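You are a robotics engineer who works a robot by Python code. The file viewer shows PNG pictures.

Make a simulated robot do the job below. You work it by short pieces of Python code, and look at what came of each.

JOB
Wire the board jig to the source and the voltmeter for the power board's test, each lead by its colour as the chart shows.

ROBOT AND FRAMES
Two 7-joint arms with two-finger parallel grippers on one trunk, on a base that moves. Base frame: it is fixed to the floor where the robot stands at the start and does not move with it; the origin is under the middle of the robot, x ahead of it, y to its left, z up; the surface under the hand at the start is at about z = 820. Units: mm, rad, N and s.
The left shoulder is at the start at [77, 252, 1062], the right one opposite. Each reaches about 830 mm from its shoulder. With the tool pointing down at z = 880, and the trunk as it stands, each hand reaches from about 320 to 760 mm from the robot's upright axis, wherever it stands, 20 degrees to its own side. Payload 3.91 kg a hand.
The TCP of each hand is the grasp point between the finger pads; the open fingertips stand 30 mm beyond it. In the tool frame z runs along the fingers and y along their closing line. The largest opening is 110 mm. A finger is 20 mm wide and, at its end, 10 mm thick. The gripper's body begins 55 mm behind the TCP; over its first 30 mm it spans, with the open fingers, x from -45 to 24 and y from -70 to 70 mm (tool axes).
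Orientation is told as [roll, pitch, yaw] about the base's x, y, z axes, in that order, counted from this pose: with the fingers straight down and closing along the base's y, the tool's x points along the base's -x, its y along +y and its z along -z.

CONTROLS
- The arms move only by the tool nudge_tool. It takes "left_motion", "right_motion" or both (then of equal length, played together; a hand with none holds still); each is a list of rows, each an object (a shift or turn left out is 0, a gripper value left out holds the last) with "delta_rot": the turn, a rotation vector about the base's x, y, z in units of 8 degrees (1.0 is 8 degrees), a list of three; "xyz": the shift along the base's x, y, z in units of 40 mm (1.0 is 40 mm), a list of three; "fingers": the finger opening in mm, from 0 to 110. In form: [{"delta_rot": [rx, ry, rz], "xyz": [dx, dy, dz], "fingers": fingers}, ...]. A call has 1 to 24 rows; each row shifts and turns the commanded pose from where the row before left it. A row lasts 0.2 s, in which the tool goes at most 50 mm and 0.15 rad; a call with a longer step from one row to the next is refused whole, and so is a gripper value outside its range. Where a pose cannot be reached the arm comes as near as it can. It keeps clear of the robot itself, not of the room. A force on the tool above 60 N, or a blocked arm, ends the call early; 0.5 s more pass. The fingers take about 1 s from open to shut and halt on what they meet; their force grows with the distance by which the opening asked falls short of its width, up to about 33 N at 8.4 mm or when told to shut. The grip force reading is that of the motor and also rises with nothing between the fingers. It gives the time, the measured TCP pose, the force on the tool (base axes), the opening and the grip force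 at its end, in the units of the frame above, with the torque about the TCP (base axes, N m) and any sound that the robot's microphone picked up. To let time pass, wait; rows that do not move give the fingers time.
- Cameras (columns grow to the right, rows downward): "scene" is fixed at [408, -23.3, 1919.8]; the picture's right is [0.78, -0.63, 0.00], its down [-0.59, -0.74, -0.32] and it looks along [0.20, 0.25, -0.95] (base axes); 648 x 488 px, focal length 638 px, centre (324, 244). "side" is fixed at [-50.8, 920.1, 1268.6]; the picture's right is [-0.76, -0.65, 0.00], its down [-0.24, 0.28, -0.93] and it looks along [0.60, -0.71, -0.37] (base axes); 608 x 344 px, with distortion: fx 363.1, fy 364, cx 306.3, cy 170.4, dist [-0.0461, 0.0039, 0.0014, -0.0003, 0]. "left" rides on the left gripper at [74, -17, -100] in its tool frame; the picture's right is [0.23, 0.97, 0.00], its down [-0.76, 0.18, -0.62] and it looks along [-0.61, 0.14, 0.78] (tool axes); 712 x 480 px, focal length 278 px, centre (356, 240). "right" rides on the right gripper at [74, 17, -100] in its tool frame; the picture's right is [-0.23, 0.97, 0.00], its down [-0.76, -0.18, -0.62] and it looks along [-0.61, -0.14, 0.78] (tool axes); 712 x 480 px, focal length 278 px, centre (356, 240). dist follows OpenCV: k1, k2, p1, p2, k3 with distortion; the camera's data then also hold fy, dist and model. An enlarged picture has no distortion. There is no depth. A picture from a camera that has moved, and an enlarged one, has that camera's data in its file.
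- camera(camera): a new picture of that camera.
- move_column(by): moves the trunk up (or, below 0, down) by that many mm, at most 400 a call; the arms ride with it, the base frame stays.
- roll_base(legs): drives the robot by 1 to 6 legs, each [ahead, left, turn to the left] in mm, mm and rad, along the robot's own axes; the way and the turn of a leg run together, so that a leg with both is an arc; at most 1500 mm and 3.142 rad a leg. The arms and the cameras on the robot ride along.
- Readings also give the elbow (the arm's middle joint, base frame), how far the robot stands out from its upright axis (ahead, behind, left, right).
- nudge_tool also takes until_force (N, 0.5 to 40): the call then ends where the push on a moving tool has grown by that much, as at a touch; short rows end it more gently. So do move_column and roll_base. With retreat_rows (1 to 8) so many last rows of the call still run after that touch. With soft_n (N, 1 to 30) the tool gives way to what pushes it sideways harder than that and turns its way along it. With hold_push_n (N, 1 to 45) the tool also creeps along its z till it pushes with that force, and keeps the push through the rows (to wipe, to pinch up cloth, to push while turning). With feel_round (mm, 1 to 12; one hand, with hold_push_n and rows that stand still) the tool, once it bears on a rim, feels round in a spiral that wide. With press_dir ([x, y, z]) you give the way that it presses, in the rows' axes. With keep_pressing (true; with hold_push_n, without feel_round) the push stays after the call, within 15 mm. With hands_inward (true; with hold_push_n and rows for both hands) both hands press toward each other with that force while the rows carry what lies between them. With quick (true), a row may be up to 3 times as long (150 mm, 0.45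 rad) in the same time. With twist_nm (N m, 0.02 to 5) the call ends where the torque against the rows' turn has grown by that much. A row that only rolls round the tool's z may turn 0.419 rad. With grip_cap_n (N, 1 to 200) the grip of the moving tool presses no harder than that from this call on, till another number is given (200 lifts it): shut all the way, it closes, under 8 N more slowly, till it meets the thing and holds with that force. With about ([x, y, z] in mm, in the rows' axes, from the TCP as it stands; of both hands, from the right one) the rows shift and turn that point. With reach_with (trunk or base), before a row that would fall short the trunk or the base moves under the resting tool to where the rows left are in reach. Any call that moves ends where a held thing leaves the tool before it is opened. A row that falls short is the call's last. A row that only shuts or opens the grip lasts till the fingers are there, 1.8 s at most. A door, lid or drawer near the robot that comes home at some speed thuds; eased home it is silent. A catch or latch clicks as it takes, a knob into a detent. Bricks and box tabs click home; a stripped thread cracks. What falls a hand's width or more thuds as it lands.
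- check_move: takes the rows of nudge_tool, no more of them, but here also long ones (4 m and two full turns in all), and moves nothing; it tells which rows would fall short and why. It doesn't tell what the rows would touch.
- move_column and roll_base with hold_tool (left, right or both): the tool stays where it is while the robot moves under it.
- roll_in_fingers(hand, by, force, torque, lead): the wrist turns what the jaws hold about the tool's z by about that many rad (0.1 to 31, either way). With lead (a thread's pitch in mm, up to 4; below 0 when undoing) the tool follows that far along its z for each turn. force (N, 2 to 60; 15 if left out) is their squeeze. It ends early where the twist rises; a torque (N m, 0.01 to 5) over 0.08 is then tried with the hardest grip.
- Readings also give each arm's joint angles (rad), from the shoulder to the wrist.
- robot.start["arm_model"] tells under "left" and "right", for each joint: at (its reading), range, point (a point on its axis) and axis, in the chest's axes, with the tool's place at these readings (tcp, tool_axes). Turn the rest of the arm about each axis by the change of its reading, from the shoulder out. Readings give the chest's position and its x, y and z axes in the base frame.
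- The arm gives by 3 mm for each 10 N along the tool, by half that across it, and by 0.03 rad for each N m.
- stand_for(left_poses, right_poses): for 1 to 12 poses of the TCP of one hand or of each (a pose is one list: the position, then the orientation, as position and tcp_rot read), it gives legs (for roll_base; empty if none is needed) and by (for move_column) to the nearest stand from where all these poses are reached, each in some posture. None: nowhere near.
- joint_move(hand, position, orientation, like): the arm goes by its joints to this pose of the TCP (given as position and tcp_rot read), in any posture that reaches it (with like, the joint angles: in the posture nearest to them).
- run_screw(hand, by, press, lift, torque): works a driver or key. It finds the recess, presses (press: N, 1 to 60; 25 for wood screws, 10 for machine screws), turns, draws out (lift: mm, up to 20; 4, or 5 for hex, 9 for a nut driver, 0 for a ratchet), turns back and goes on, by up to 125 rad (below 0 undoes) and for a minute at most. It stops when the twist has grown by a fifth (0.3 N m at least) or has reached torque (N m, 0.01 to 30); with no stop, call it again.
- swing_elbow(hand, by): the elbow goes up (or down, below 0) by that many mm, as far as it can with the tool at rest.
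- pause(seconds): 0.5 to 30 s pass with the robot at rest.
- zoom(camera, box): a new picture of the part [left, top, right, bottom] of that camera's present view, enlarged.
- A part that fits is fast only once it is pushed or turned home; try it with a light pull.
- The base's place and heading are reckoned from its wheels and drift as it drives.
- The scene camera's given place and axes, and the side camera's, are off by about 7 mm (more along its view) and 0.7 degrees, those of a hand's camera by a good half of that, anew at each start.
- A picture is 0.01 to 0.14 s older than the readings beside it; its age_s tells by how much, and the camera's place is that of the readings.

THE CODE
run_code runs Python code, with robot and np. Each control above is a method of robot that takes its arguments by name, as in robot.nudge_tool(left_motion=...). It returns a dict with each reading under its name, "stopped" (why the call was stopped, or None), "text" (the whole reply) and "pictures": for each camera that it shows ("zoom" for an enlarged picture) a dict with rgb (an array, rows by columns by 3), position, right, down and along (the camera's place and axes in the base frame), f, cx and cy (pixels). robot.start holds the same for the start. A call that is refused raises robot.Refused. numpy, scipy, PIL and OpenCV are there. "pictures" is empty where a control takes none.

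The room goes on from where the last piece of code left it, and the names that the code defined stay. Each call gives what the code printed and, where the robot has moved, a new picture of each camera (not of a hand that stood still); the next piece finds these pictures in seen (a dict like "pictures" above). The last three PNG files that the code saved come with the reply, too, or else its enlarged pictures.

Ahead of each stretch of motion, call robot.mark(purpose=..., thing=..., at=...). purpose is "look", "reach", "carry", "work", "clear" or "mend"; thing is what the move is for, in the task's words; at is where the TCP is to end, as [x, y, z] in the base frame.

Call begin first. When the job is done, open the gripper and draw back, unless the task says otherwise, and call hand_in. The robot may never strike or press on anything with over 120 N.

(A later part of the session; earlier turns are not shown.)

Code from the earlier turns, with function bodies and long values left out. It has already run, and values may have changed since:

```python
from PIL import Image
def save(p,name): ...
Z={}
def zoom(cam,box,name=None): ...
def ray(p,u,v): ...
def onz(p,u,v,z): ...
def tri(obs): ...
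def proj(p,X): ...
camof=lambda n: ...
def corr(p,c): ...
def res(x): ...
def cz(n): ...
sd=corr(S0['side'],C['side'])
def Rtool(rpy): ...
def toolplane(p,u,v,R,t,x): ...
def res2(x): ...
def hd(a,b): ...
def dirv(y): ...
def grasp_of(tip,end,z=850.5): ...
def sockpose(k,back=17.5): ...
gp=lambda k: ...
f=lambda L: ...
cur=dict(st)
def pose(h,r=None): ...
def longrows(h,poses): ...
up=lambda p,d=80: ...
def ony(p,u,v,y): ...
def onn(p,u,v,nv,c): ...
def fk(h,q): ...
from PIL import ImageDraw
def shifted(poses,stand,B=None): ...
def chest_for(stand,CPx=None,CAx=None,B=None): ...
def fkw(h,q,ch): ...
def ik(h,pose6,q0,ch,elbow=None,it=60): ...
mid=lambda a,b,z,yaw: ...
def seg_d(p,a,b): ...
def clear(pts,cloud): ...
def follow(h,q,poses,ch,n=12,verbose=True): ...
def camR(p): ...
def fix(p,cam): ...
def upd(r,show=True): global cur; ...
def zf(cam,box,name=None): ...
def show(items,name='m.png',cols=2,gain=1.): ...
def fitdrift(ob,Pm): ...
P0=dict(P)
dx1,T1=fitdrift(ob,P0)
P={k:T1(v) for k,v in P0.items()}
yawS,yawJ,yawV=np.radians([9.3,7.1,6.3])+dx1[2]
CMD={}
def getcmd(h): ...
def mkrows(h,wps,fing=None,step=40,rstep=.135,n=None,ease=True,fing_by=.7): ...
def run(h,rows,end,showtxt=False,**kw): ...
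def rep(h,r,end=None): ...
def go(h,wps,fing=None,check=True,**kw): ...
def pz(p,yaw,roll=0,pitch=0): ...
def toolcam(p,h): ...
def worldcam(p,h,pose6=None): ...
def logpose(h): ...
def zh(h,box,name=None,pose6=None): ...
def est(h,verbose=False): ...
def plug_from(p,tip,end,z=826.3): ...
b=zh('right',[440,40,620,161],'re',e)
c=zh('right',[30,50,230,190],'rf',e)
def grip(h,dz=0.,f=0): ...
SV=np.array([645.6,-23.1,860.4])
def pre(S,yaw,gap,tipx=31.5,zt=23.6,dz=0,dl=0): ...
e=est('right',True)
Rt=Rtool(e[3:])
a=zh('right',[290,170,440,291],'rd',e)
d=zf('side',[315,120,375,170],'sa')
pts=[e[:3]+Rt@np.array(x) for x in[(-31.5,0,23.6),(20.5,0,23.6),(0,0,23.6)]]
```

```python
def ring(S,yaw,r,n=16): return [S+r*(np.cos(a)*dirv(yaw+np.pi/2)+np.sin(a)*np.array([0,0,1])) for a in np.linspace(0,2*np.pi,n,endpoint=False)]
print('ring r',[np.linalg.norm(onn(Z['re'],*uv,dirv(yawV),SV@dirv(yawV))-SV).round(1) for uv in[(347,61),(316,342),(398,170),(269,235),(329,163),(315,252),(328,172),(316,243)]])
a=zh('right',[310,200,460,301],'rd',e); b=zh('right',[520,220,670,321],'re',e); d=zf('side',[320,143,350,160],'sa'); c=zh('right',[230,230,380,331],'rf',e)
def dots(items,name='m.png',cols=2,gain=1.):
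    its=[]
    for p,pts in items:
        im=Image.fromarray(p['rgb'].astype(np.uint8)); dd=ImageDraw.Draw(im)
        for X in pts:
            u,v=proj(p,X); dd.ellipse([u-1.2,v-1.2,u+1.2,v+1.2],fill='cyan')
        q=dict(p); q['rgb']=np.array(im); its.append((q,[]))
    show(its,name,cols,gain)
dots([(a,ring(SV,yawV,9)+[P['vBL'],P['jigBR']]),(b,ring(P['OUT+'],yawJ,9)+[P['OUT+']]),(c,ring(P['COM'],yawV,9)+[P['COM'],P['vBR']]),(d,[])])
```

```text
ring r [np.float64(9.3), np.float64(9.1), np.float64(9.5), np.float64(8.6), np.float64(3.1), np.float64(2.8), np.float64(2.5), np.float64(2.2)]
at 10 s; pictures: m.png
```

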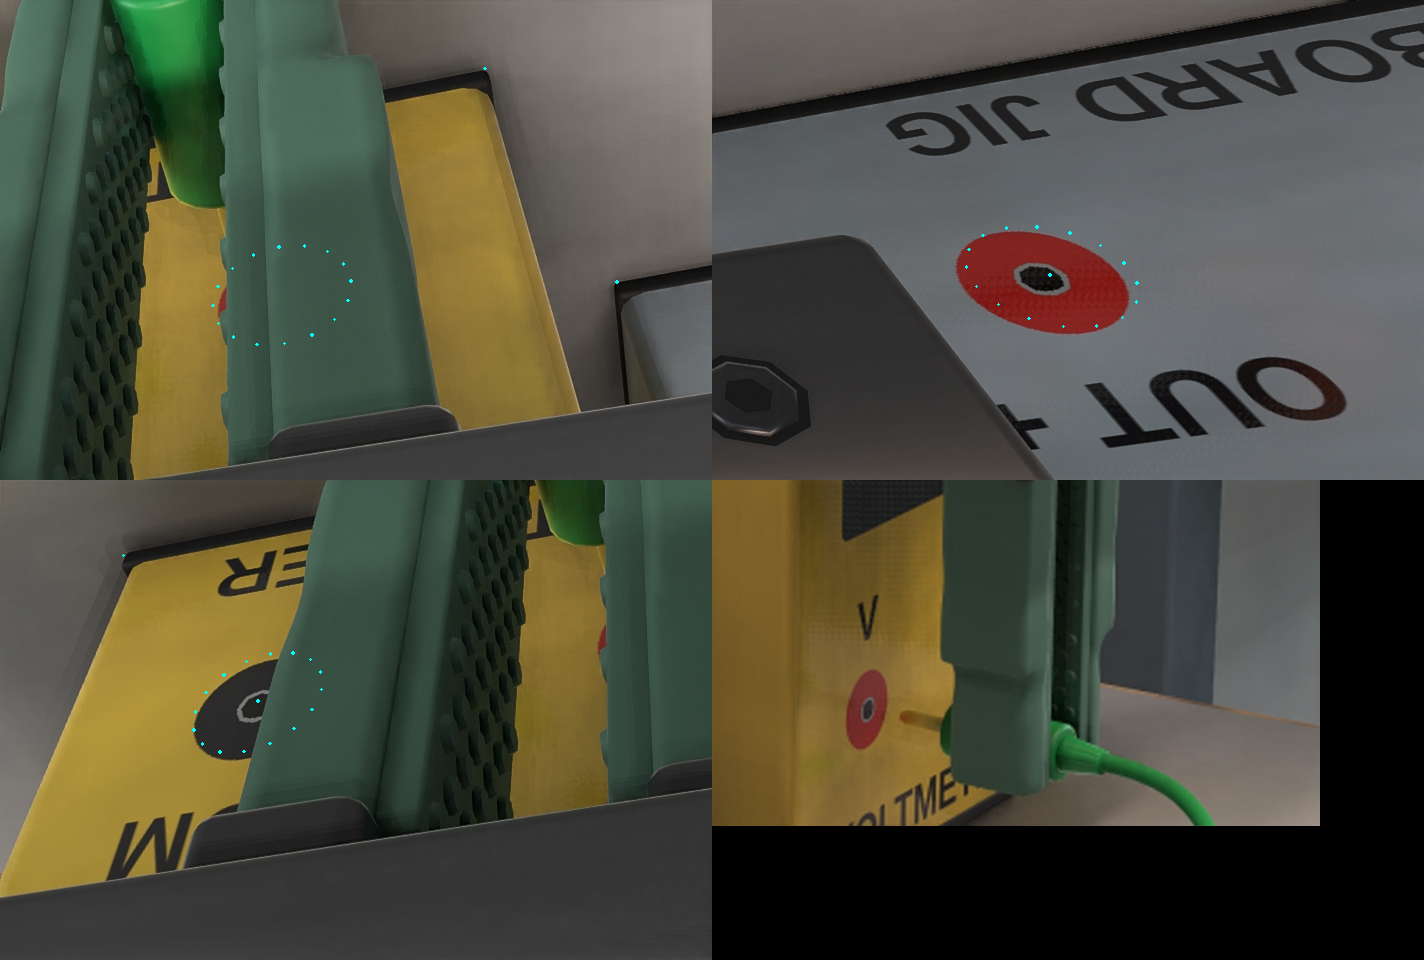

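```python
def side_rel(p,suv,tuv,Sw,yaw,b):
    nv=dirv(yaw); lv=dirv(yaw+np.pi/2)
    S=onn(p,*suv,lv,Sw@lv); X=onn(p,*tuv,lv,Sw@lv+b); return np.array([(X-S)@nv,b,(X-S)[2]])
print(side_rel(Z['sa'],(155,229),(188,237),P0['V'],yawV,-3.4), side_rel(Z['sa'],(155,229),(391,286),P0['V'],yawV,-3.2))
```

```text
[-6.6 -3.4 -1.6] [-58.2  -3.2  -3. ]
at 10 s; pictures: none, as the robot has not moved
```

```python
def rel(yaw,a=0,b=0,c=0): return dirv(yaw)*a+dirv(yaw+np.pi/2)*b+np.array([0,0,c])
def rowsrel(yaw,steps,dyaw=0):
    rows=[{'xyz':(rel(yaw,*s)/40).tolist()} for s in steps]
    if dyaw: rows[0]['delta_rot']=[0,0,dyaw/8]
    return rows
robot.mark(purpose='work',thing='green lead',at=[float(v) for v in pre(SV,yawV,-13)[:3]])
e0=e.copy()
r=run('right',rowsrel(yawV,[(1.5,3.3,1.3),(2,0,0),(3,0,0),(3,0,0),(3,0,0),(3,0,0),(2.5,0,0),(2,0,0),(1.5,0,0)],.3),None,until_force=9)
e=est('right',True); d_=e[:3]-e0[:3]; print('moved',d_@dirv(yawV),d_@dirv(yawV+np.pi/2),d_[2],cur['right_ft_torque'])
a=zh('right',[310,200,460,301],'rd',e); d=zf('side',[315,143,345,160],'sa')
dots([(a,ring(SV,yawV,9)+[P['vBL'],P['jigBR']]),(d,[])])
```

```text
right t 12.7 pos [623.8 -25.  886.1] rot [-0.3  0.5  5.8] F [-1.1, -2.2, 1.8] gap 11.4 32.9 elb [ 506. -304. 1091.] stop stopped in row 9 (right hand): the force on the tool changed by as much as was asked; the commanded pose now lies on the row's line, as far along as the tool got
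    ["right joints allow a turn about the tool's z of: [4.887, -0.873]", "stopped in row 9 (right hand): the force on the tool changed by as much as was asked; the commanded pose now lies on the row's line, as far along as the tool got"]
read [623.8 -25.  886.1] fk [624.7 -25.7 885. ] viacam [623.9 -23.4 884.9]
moved 16.506812217718444 3.398762062425863 1.8015854792655546 [0.04, -0.06, -0.06]
at 13 s; pictures: scene, right, side, m.png
```

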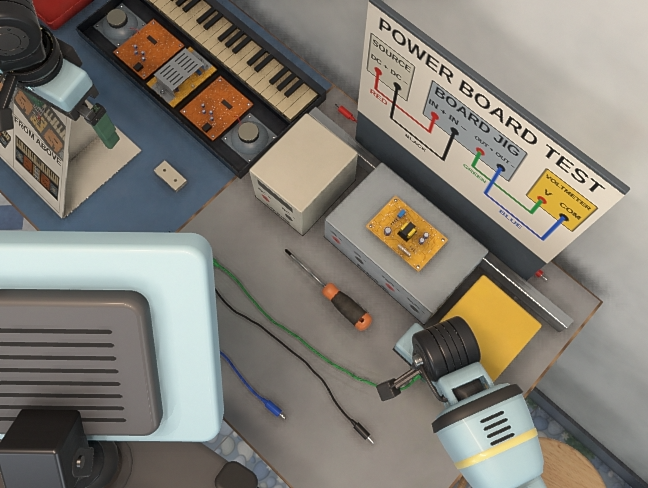

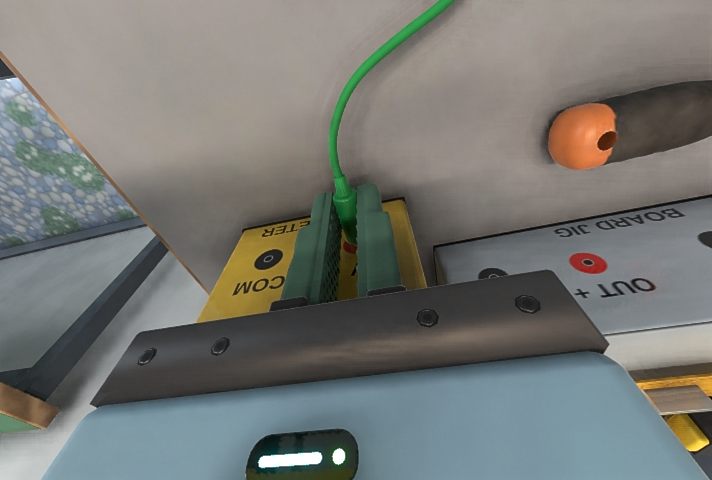

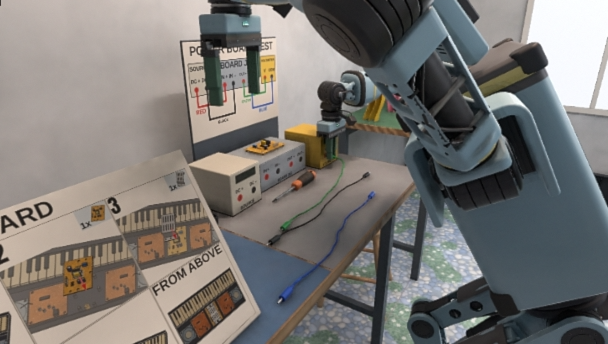

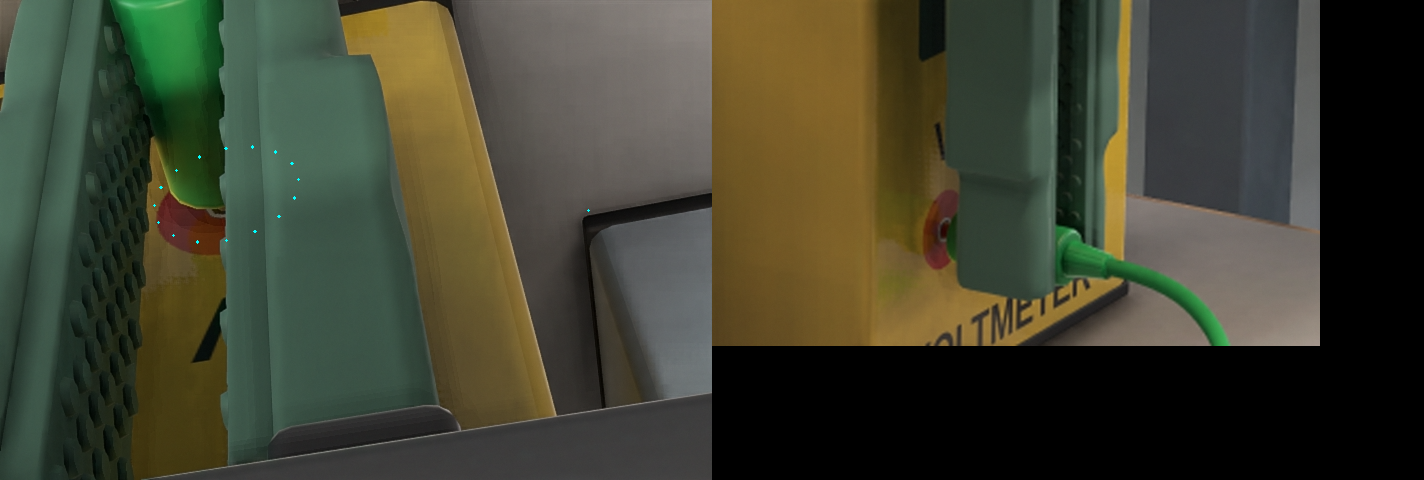

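```python
def moved(h,e0,yaw):
    e=est(h); d_=e[:3]-e0[:3]; print('moved along/left/up',np.round([d_@dirv(yaw),d_@dirv(yaw+np.pi/2),d_[2]],1),'torque',cur[h+'_ft_torque']); return e
r=run('right',rowsrel(yawV,[(2,-.4,.3),(2,0,0),(1.5,0,0),(1.5,0,0),(1,0,0)]),None,until_force=22)
e=moved('right',e0,yawV)
a=zh('right',[310,200,460,301],'rd',e); d=zf('side',[315,143,345,160],'sa')
dots([(a,ring(SV,yawV,9)+[P['vBL'],P['jigBR']]),(d,[])])
```

```text
right t 14.2 pos [629.3 -24.  885.6] rot [0.1 0.5 5.8] F [-9.2, -1.2, 3.9] gap 11.4 32.8 elb [ 504. -306. 1091.] stop None
    ["right joints allow a turn about the tool's z of: [4.887, -0.873]", 'heard: snap']
moved along/left/up [20.3  3.2  1.9] torque [-0.03, 0.15, -0.02]
at 14 s; pictures: scene, right, side, m.png
```

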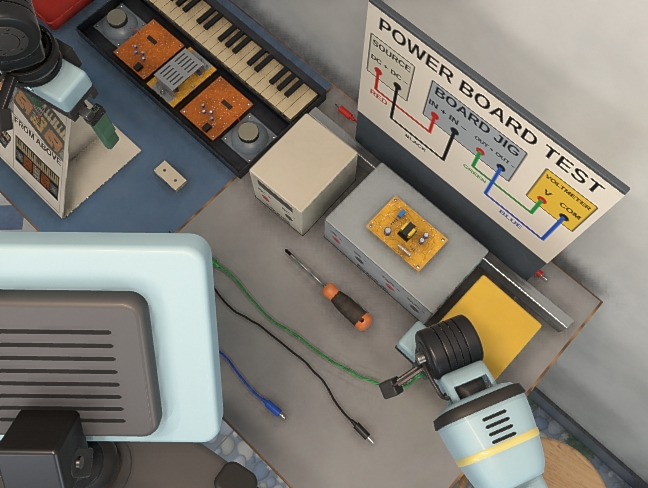

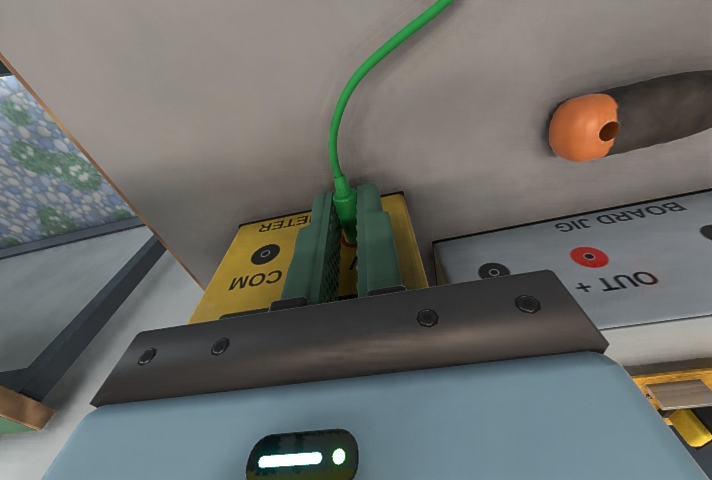

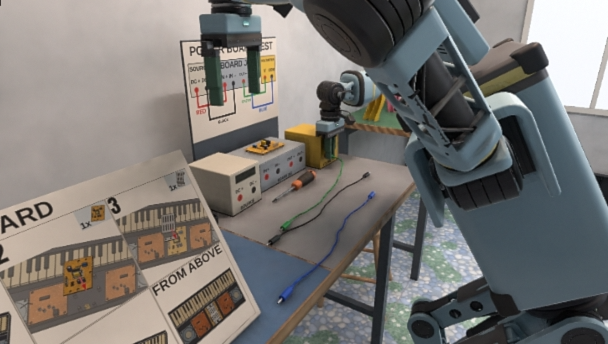

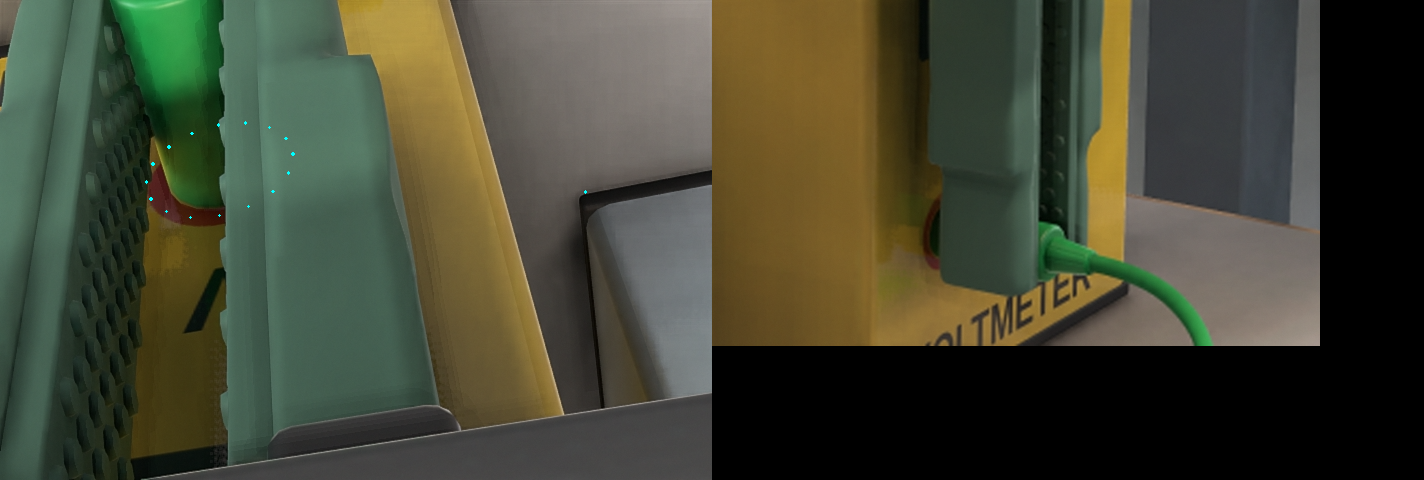

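```python
r=run('right',rowsrel(yawV,[(-3,0,0),(-1.5,0,0),(-.8,0,0)])+[{},{}],None)
e=moved('right',e0,yawV)
a=zh('right',[310,200,460,301],'rd',e); d=zf('side',[315,143,345,160],'sa')
dots([(a,[]),(d,[])])
```

```text
right t 15.3 pos [629.2 -24.1 885.5] rot [0.2 0.1 6. ] F [1.2, 2.8, -2.5] gap 11.4 32.7 elb [ 505. -307. 1087.] stop None
    ["right joints allow a turn about the tool's z of: [4.887, -0.873]"]
moved along/left/up [20.7  4.1  1.8] torque [0.03, 0.05, 0.09]
at 15 s; pictures: scene, side, m.png
```

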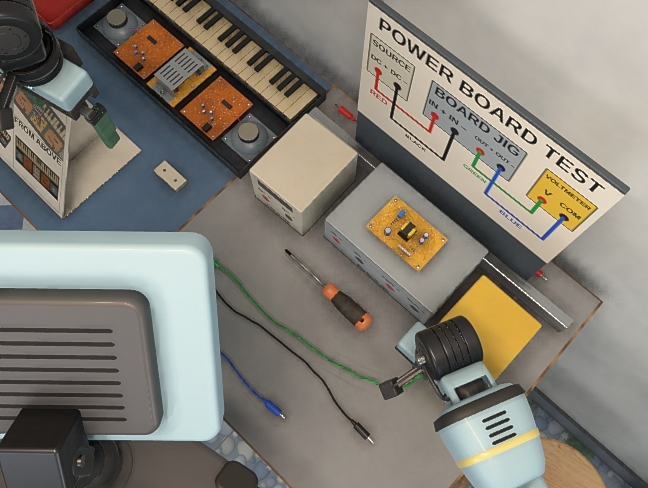

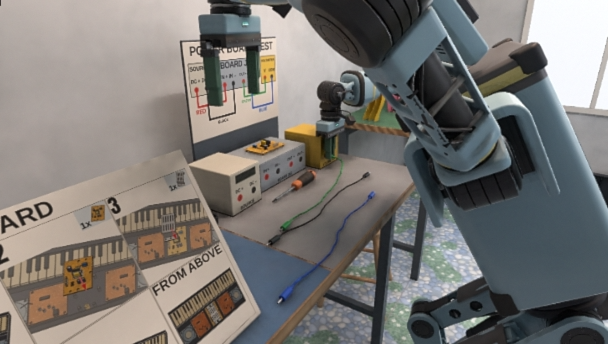

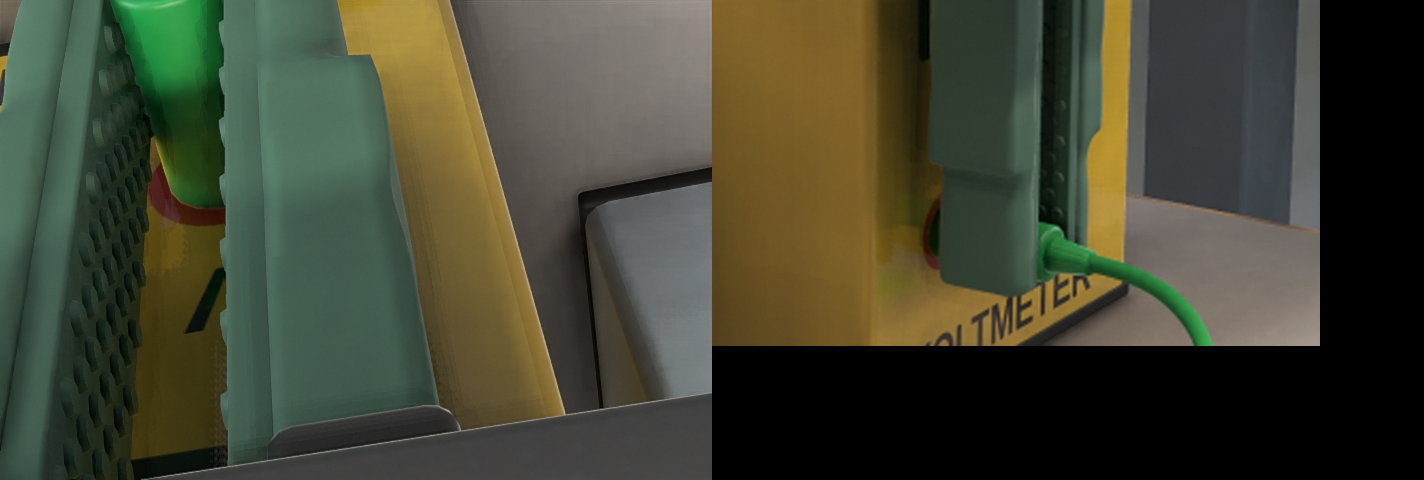

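```python
r=run('right',rowsrel(yawV,[(-1.2,0,0)])+[{},{}],None)
e=moved('right',e0,yawV)
eL=est('left',True)
a=zh('left',[170,0,320,101],'la',eL); d=zf('side',[255,200,315,250],'sb'); b=zh('right',[310,200,460,301],'rd',e)
show([(a,list(P.values())),(d,list(P0.values())),(b,[])],gain=1.3)
```

```text
right t 16.0 pos [629.1 -24.2 885.4] rot [0.2 0.  5.8] F [5.2, 1.9, -3.4] gap 11.4 32.6 elb [ 505. -306. 1090.] stop None
    ["right joints allow a turn about the tool's z of: [4.887, -0.873]"]
moved along/left/up [20.4  4.2  1.6] torque [0.03, -0.01, 0.03]
read [ 437.9  520.3 1184.7] fk [ 437.6  521.7 1184.2] viacam [ 437.5  520.3 1183.9]
at 16 s; pictures: scene, side, m.png
```

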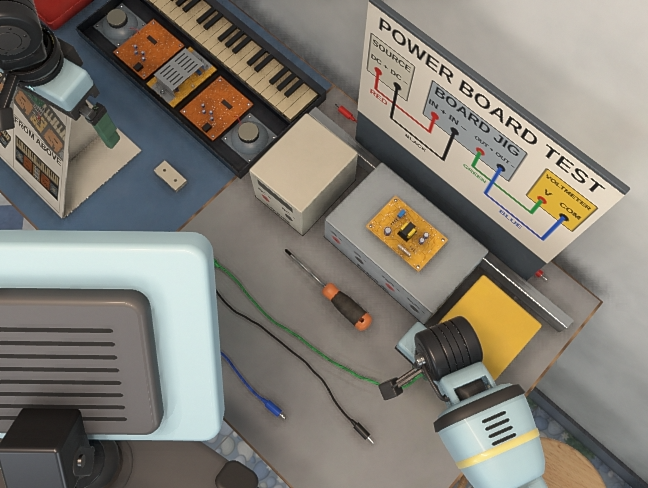

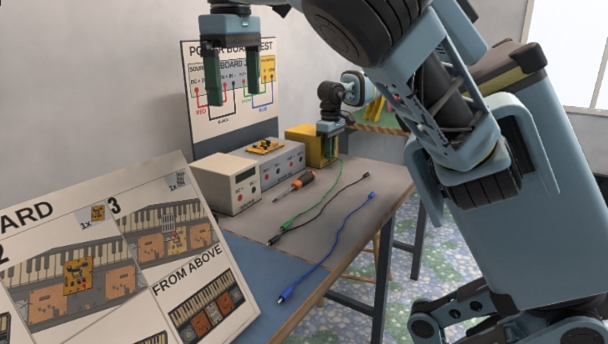

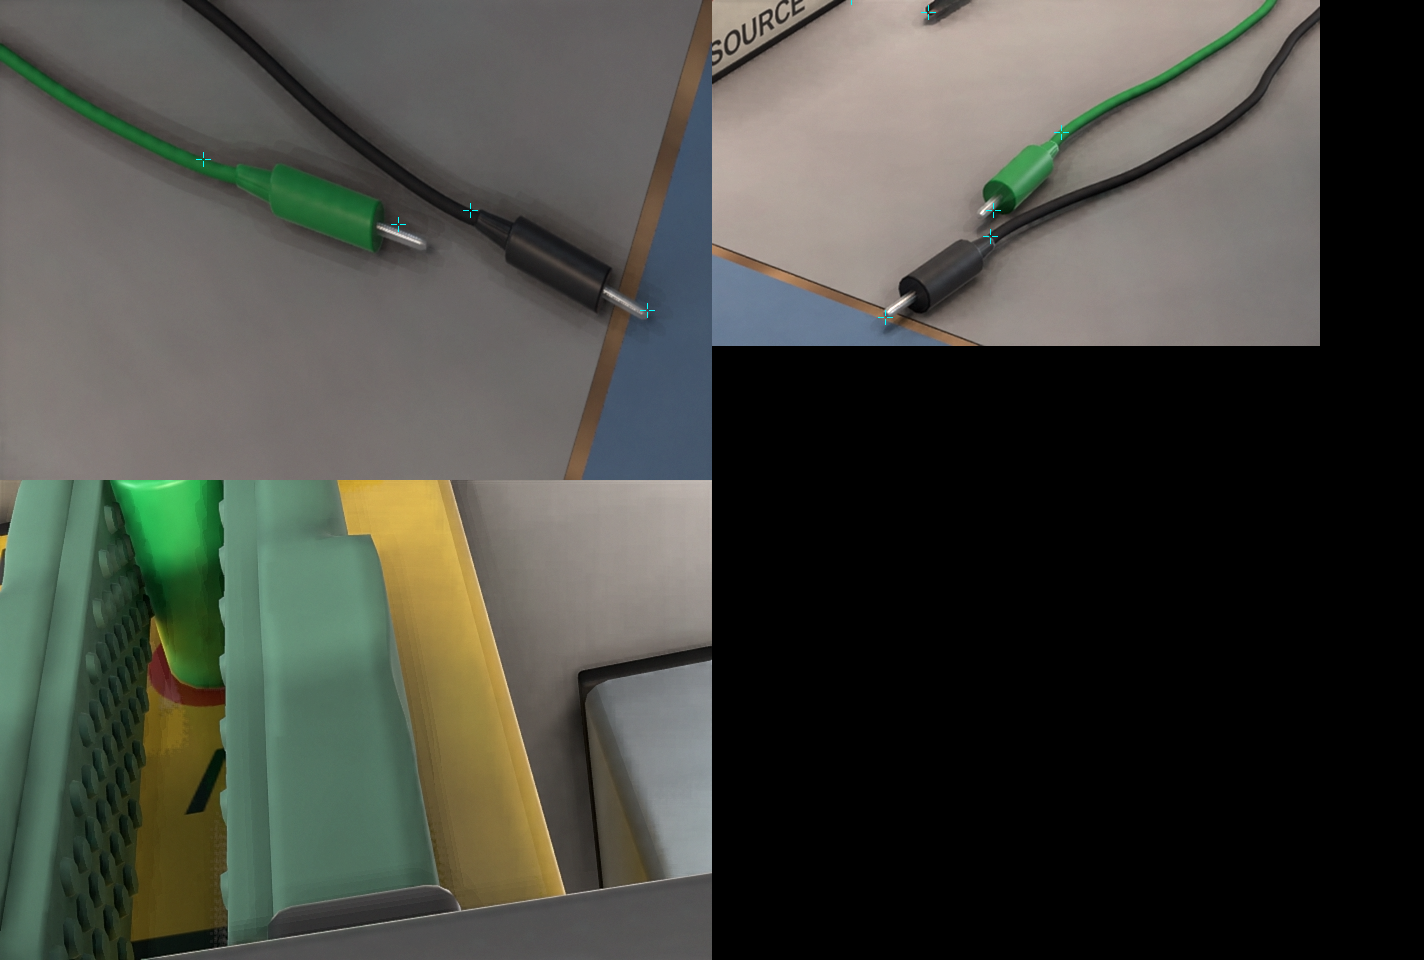

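```python
ZT=827.
gL,yL=plug_from(Z['la'],(427,246),(237,174),ZT)
g2,y2=plug_from(Z['sb'],(268,215),(344,141),ZT); print('side->',T1(g2))
gB,yB=plug_from(Z['la'],(646,316),(478,217),ZT)
for uv in[(250,55),(300,100),(350,141),(400,176),(440,200)]:
    X=onz(Z['la'],*uv,822.5); print(X,'along',((X-gL)@dirv(yL)).round(1),'left',((X-gL)@dirv(yL+np.pi/2)).round(1))
CMD['right']=e
for yy in (103,100,97):
    wps=[pz([622,-24,925],yawV),pz([560,140,945],np.radians(50)),pz([gL[0]+3,gL[1],900],np.radians(yy)),pz([gL[0]+3,gL[1],851],np.radians(yy))]
    rows,end=mkrows('right',wps,24); print(yy,len(rows),robot.check_move(right_motion=rows[:24])['text'])
```

```text
tip [468.8 395.6 827. ] end [480.7 344.9 827. ] len 52.0 yaw 103.3 grasp [476.  364.9 827. ]
tip [463.7 399.2 827. ] end [477.4 345.9 827. ] len 55.1 yaw 104.4 grasp [471.5 368.7 827. ]
side-> [474.4 364.3 827. ]
tip [451.1 456.3 827. ] end [454.5 405.4 827. ] len 50.9 yaw 93.9 grasp [453.2 424.8 827. ]
[453.8 339.5 822.5] along -19.6 left 27.4
[456.1 353.7 822.5] along -6.3 left 21.9
[457.7 368.1 822.5] along 7.3 left 17.1
[458.  382.6 822.5] along 21.3 left 13.5
[457.3 394.  822.5] along 32.6 left 11.5
103 20 right hand would fall short: row 16, 17, 18 (row 16: joint 7 at its end (1 is at the shoulder); short by 19.0 mm and 0.07 rad; another posture of the arm reaches the last pose; with reach_with the robot looks for a place from which the rows are in reach)
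100 19 right hand would fall short: row 16, 17 (row 16: joint 7 at its end (1 is at the shoulder); short by 20.0 mm and 0.07 rad; another posture of the arm reaches the last pose; with reach_with the robot looks for a place from which the rows are in reach)
97 19 right hand would fall short: row 16, 17 (row 16: joint 7 at its end (1 is at the shoulder); short by 6.0 mm and 0.017 rad; another posture of the arm reaches the last pose; with reach_with the robot looks for a place from which the rows are in reach)
at 16 s; pictures: scene, side
```

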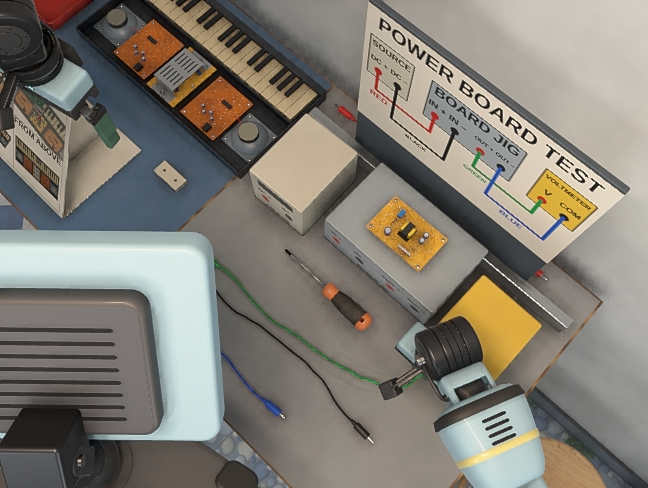

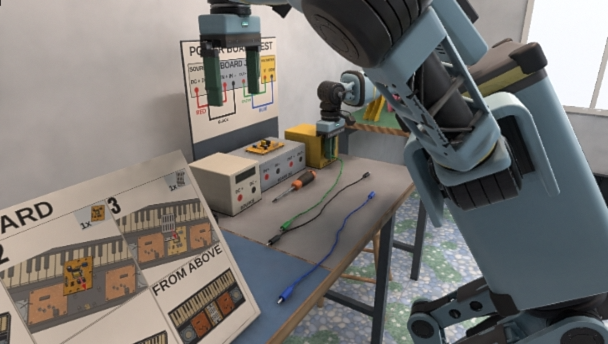

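```python
yy=np.radians(95)
def release(h,f=28):
    robot_rows=[{'fingers':f}]
    r=run(h,robot_rows,None); return est(h)
CMD['right']=e
wps=[pz([624,-23,922],yawV+.05),pz([560,140,940],np.radians(48)),pz([gL[0]+2,gL[1]-15,915],np.radians(90)),pz([gL[0],gL[1],885],yy)]
rows,end=mkrows('right',wps+[pz([gL[0]+7,gL[1],851],yy)],24); print(len(rows),robot.check_move(right_motion=rows[:24])['text'])
```

```text
16 right hand would fall short: row 16 (row 16: joint 7 at its end (1 is at the shoulder); short by 6.0 mm and 0.0 rad; another posture of the arm reaches the last pose; with reach_with the robot looks for a place from which the rows are in reach)
at 16 s; pictures: scene, side
```

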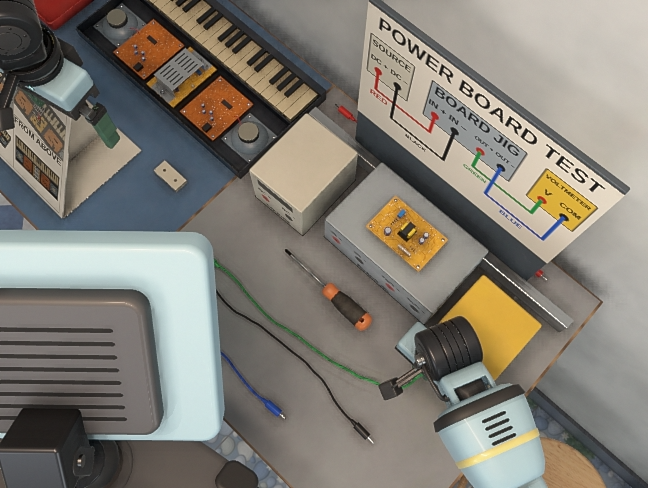

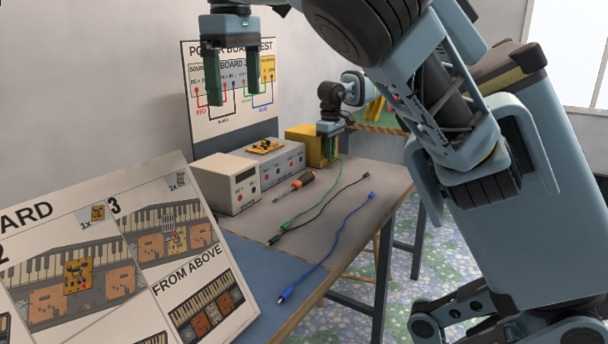

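```python
yy=np.radians(90)
wps=[pz([624,-23,922],yawV+.05),pz([560,140,940],np.radians(46)),pz([480,348,912],np.radians(86)),pz([477,365,880],yy)]
rows,end=mkrows('right',wps+[pz([486,365,851],yy)]); t=robot.check_move(right_motion=rows[:24])['text']; print(t)
if 'every row' in t:
    robot.mark(purpose='clear',thing='green lead',at=[624,-23,922])
    CMD['right']=release('right',28)
    robot.mark(purpose='reach',thing='green lead',at=[485,365,851])
    r=go('right',wps)
    e=est('right',True)
    a=zh('right',[270,110,450,231],'ra',e); d=zf('side',[305,135,355,165],'sa')
    show([(a,[gL,gL+dirv(yL)*31.5]),(d,[])])
```

```text
every row is in reach
right t 17.0 pos [627.7 -24.  885.4] rot [0.3 0.  5.8] F [0.1, 0.4, 0.8] gap 27.4 0.0 elb [ 505. -308. 1091.] stop None
    ["right joints allow a turn about the tool's z of: [4.887, -0.873]"]
right t 20.6 pos [474.9 365.6 877.8] rot [-0.4  0.3 90.2] F [0.0, 0.1, 0.3] gap 27.4 0.1 elb [ 517.   60. 1083.] stop None
    err [-2.1  0.6 -2.2] [-0.4  0.3  0.2] q [2.21, -0.15, -1.64, 1.33, -1.49, 1.52, -2.92]
    ["right joints allow a turn about the tool's z of: [4.887, 0.0]"]
read [474.9 365.6 877.8] fk [476.1 365.5 879.6] viacam [473.4 366.7 878. ]
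at 21 s; pictures: scene, right, side, m.png
```

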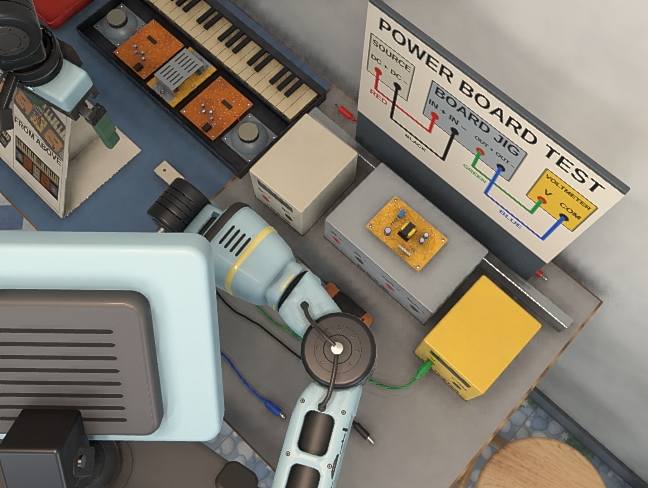

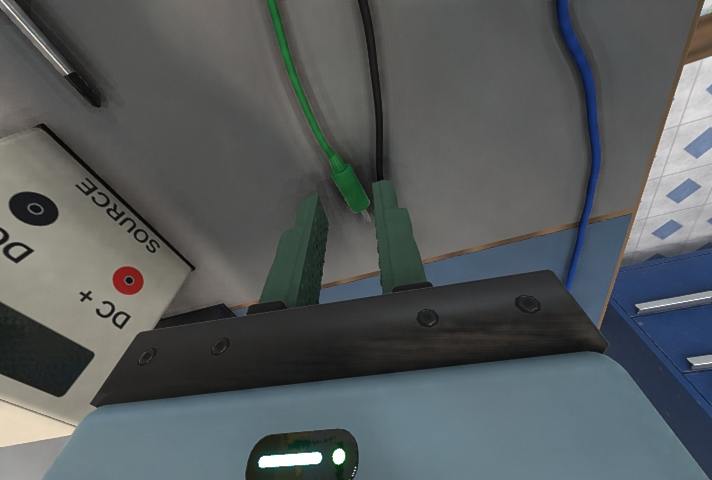

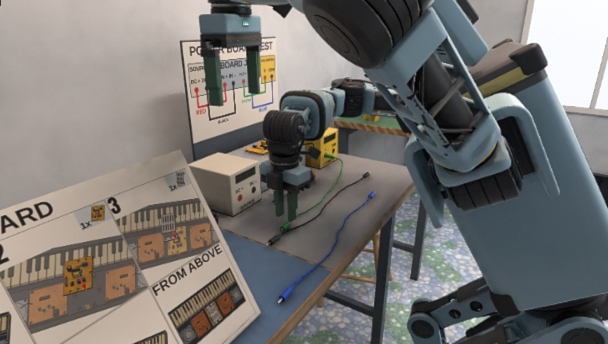

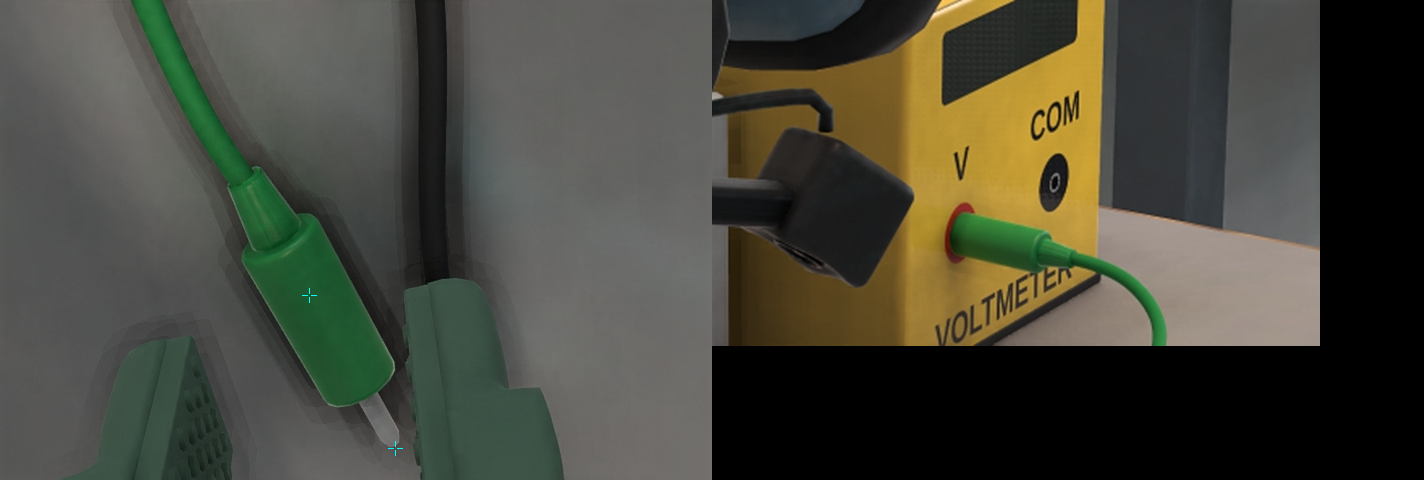

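```python
g,y=plug_from(Z['ra'],(397,448),(245,175),ZT)
print([onz(Z['ra'],*uv,822.5).round(1).tolist() for uv in[(430,20),(433,150),(437,270)]])
CMD['right']=e
r=go('right',[pz([g[0]+1.5,g[1],866],yy),pz([g[0]+2,g[1],858],yy),pz([g[0]+8,g[1]+.5,855],yy),pz([g[0]+10,g[1]+.5,851.6],yy)],step=7)
e=est('right',True)
a=zh('right',[270,150,450,271],'ra',e); d=zf('side',[255,195,315,245],'sa')
show([(a,[]),(d,[])],gain=1.3)
```

```text
tip [468.4 395.6 827. ] end [480.4 344.6 827. ] len 52.4 yaw 103.2 grasp [475.6 364.9 827. ]
[[451.1, 331.2, 822.5], [453.8, 348.6, 822.5], [456.4, 367.2, 822.5]]
right t 22.0 pos [485.8 365.5 854.8] rot [-0.1 -0.2 90.2] F [-0.3, 0.1, 0.1] gap 27.4 0.4 elb [ 516.   57. 1068.] stop None
    err [0.2 0.1 3.2] [-0.1 -0.2  0.2] q [2.16, -0.14, -1.66, 1.31, -1.52, 1.48, -2.95]
    ["right joints allow a turn about the tool's z of: [5.934, 0.0]"]
read [485.8 365.5 854.8] fk [486.6 365.2 855.1] viacam [485.4 366.6 854.3]
at 22 s; pictures: scene, right, side, m.png
```

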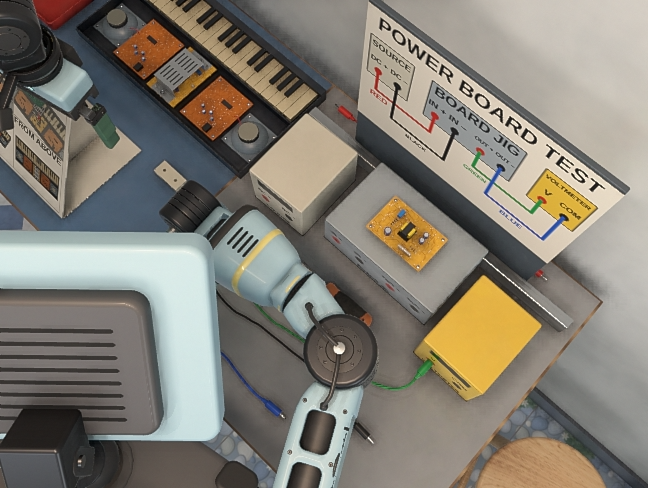

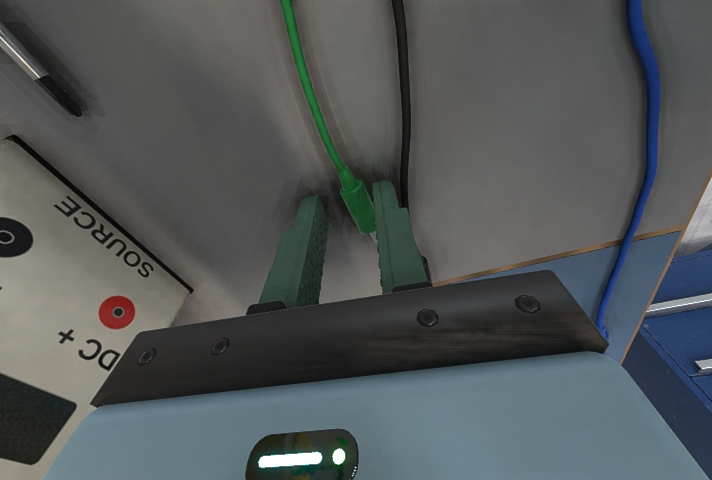

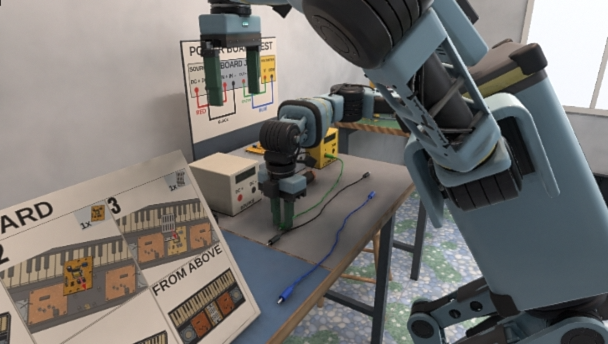

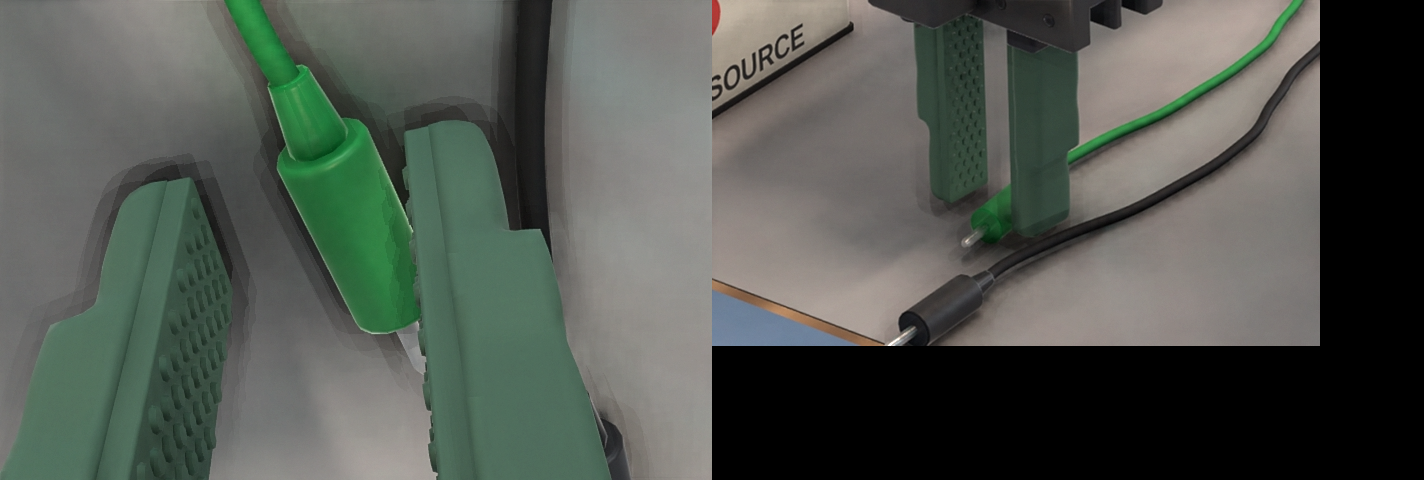

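```python
r=run('right',[{'xyz':[0,0,-3.2/40]},{'fingers':24},{'fingers':0}],None)
e=est('right',True); Rt=Rtool(e[3:]); eg=e.copy()
a=zh('right',[290,150,440,271],'rd',e); d=zf('side',[265,205,305,235],'sa')
show([(a,[e[:3]+Rt@np.array(x) for x in[(-31.5,0,e[2]-ZT),(20.5,0,e[2]-ZT),(0,0,e[2]-ZT)]]),(d,[])],gain=1.2)
```

```text
right t 23.0 pos [486.1 365.9 850.8] rot [-0.1 -0.2 90.2] F [0.4, 0.3, 0.3] gap 11.7 33.4 elb [ 516.   59. 1067.] stop None
    ["right joints allow a turn about the tool's z of: [5.934, 0.0]"]
read [486.1 365.9 850.8] fk [486.4 365.3 851.8] viacam [486.1 365.9 851.1]
at 23 s; pictures: scene, right, side, m.png
```

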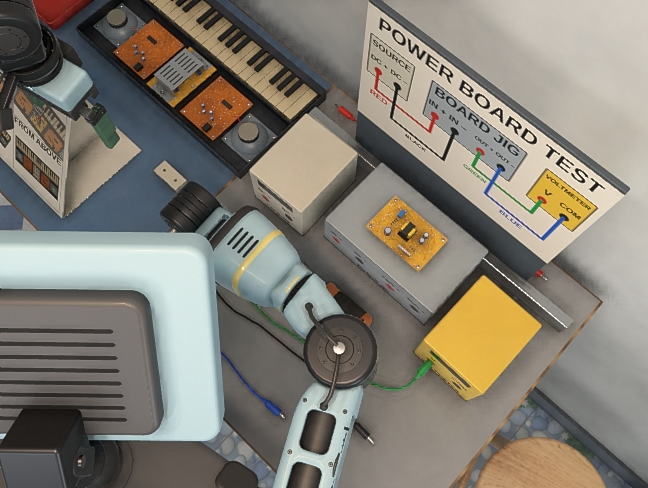

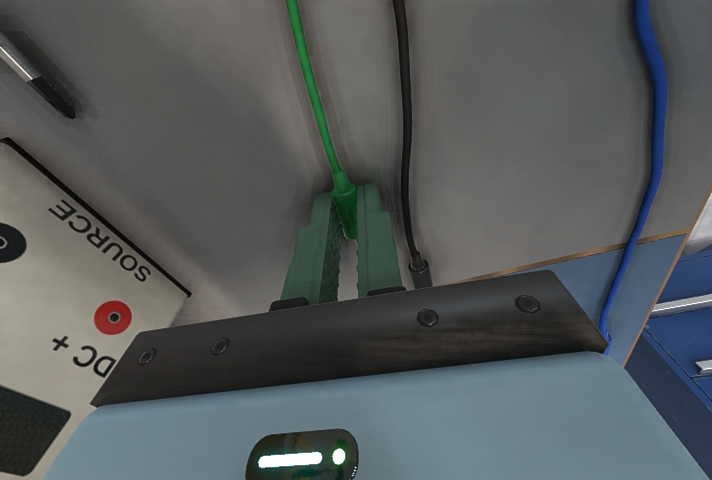

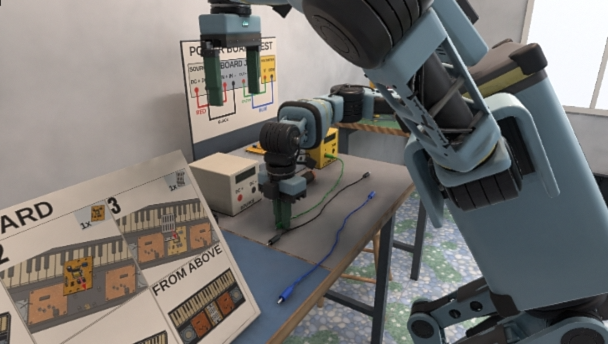

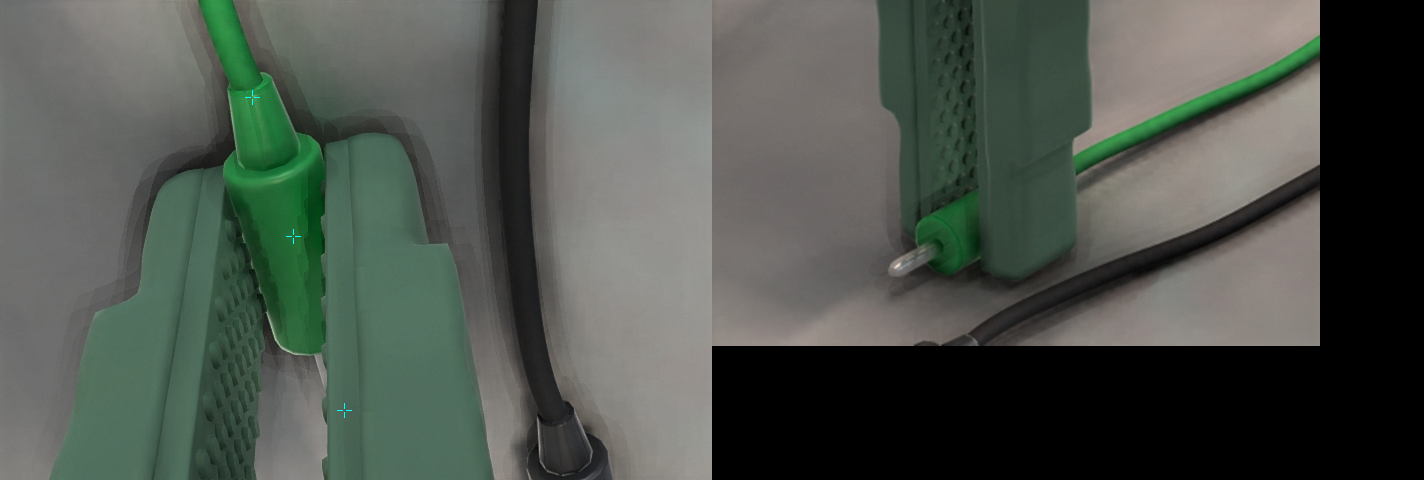

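```python
def tool_uv(p,h,uv,z=None,y=None):
    q=toolcam(p,h)
    o,d=ray(q,*uv)
    return o+d*(z-o[2])/d[2] if z is not None else o+d*(y-o[1])/d[1]
zt=eg[2]-ZT
X=tool_uv(Z['rd'],'right',(250,81),z=zt); print('end in tool',X,zt); tipx=52-X[0]
S=P['OUT+'].copy(); S[2]=860.6
robot.mark(purpose='carry',thing='green lead',at=[float(v) for v in pre(S,yawJ,-13,tipx,zt)[:3]])
CMD['right']=e
r=go('right',[pz([494,358,885],np.radians(86)),pz([550,290,922],np.radians(58)),pz([603,170,922],np.radians(22)),pre(S,yawJ,22,tipx,zt,dz=8),pre(S,yawJ,7,tipx,zt)])
e=est('right',True); Rt=Rtool(e[3:]); e0=e.copy()
def sockview(h,e,k,nbrs,yaw,sidecam=True):
    w=worldcam(seen_cam(h),h,e); its=[]
    for j in [k]+nbrs:
        u,v=proj(w,P[j]); its.append((zh(h,[u-60,v-40,u+60,v+41],'n'+j,e),ring(P[j],yaw,9)+[P[j]]))
    u,v=proj(sd,P0[k]); its.append((zf('side',[u-10,v-8,u+20,v+9],'sa'),[]))
    dots(its,gain=1.15)
def seen_cam(h): return robot.camera(camera=h)['pictures'][h]
sockview('right',e,'OUT+',['OUT-','IN-'],yawJ)
```

```text
end in tool [22.6  0.2 24.2] 24.236970976590328
right t 26.4 pos [639.6 111.4 883.3] rot [0.  0.1 6.4] F [-1.1, 1.5, -0.1] gap 11.7 32.8 elb [ 556. -187. 1094.] stop None
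    err [-2.3  0.2 -1.5] [ 0.   0.1 -0.3] q [2.26, 0.62, -1.71, 1.7, -1.48, 1.49, -1.86]
    ["right joints allow a turn about the tool's z of: [4.887, -1.047]"]
read [639.6 111.4 883.3] fk [639.4 110.2 883.5] viacam [639.  109.6 883.6]
at 26 s; pictures: scene, right, side, m.png
```

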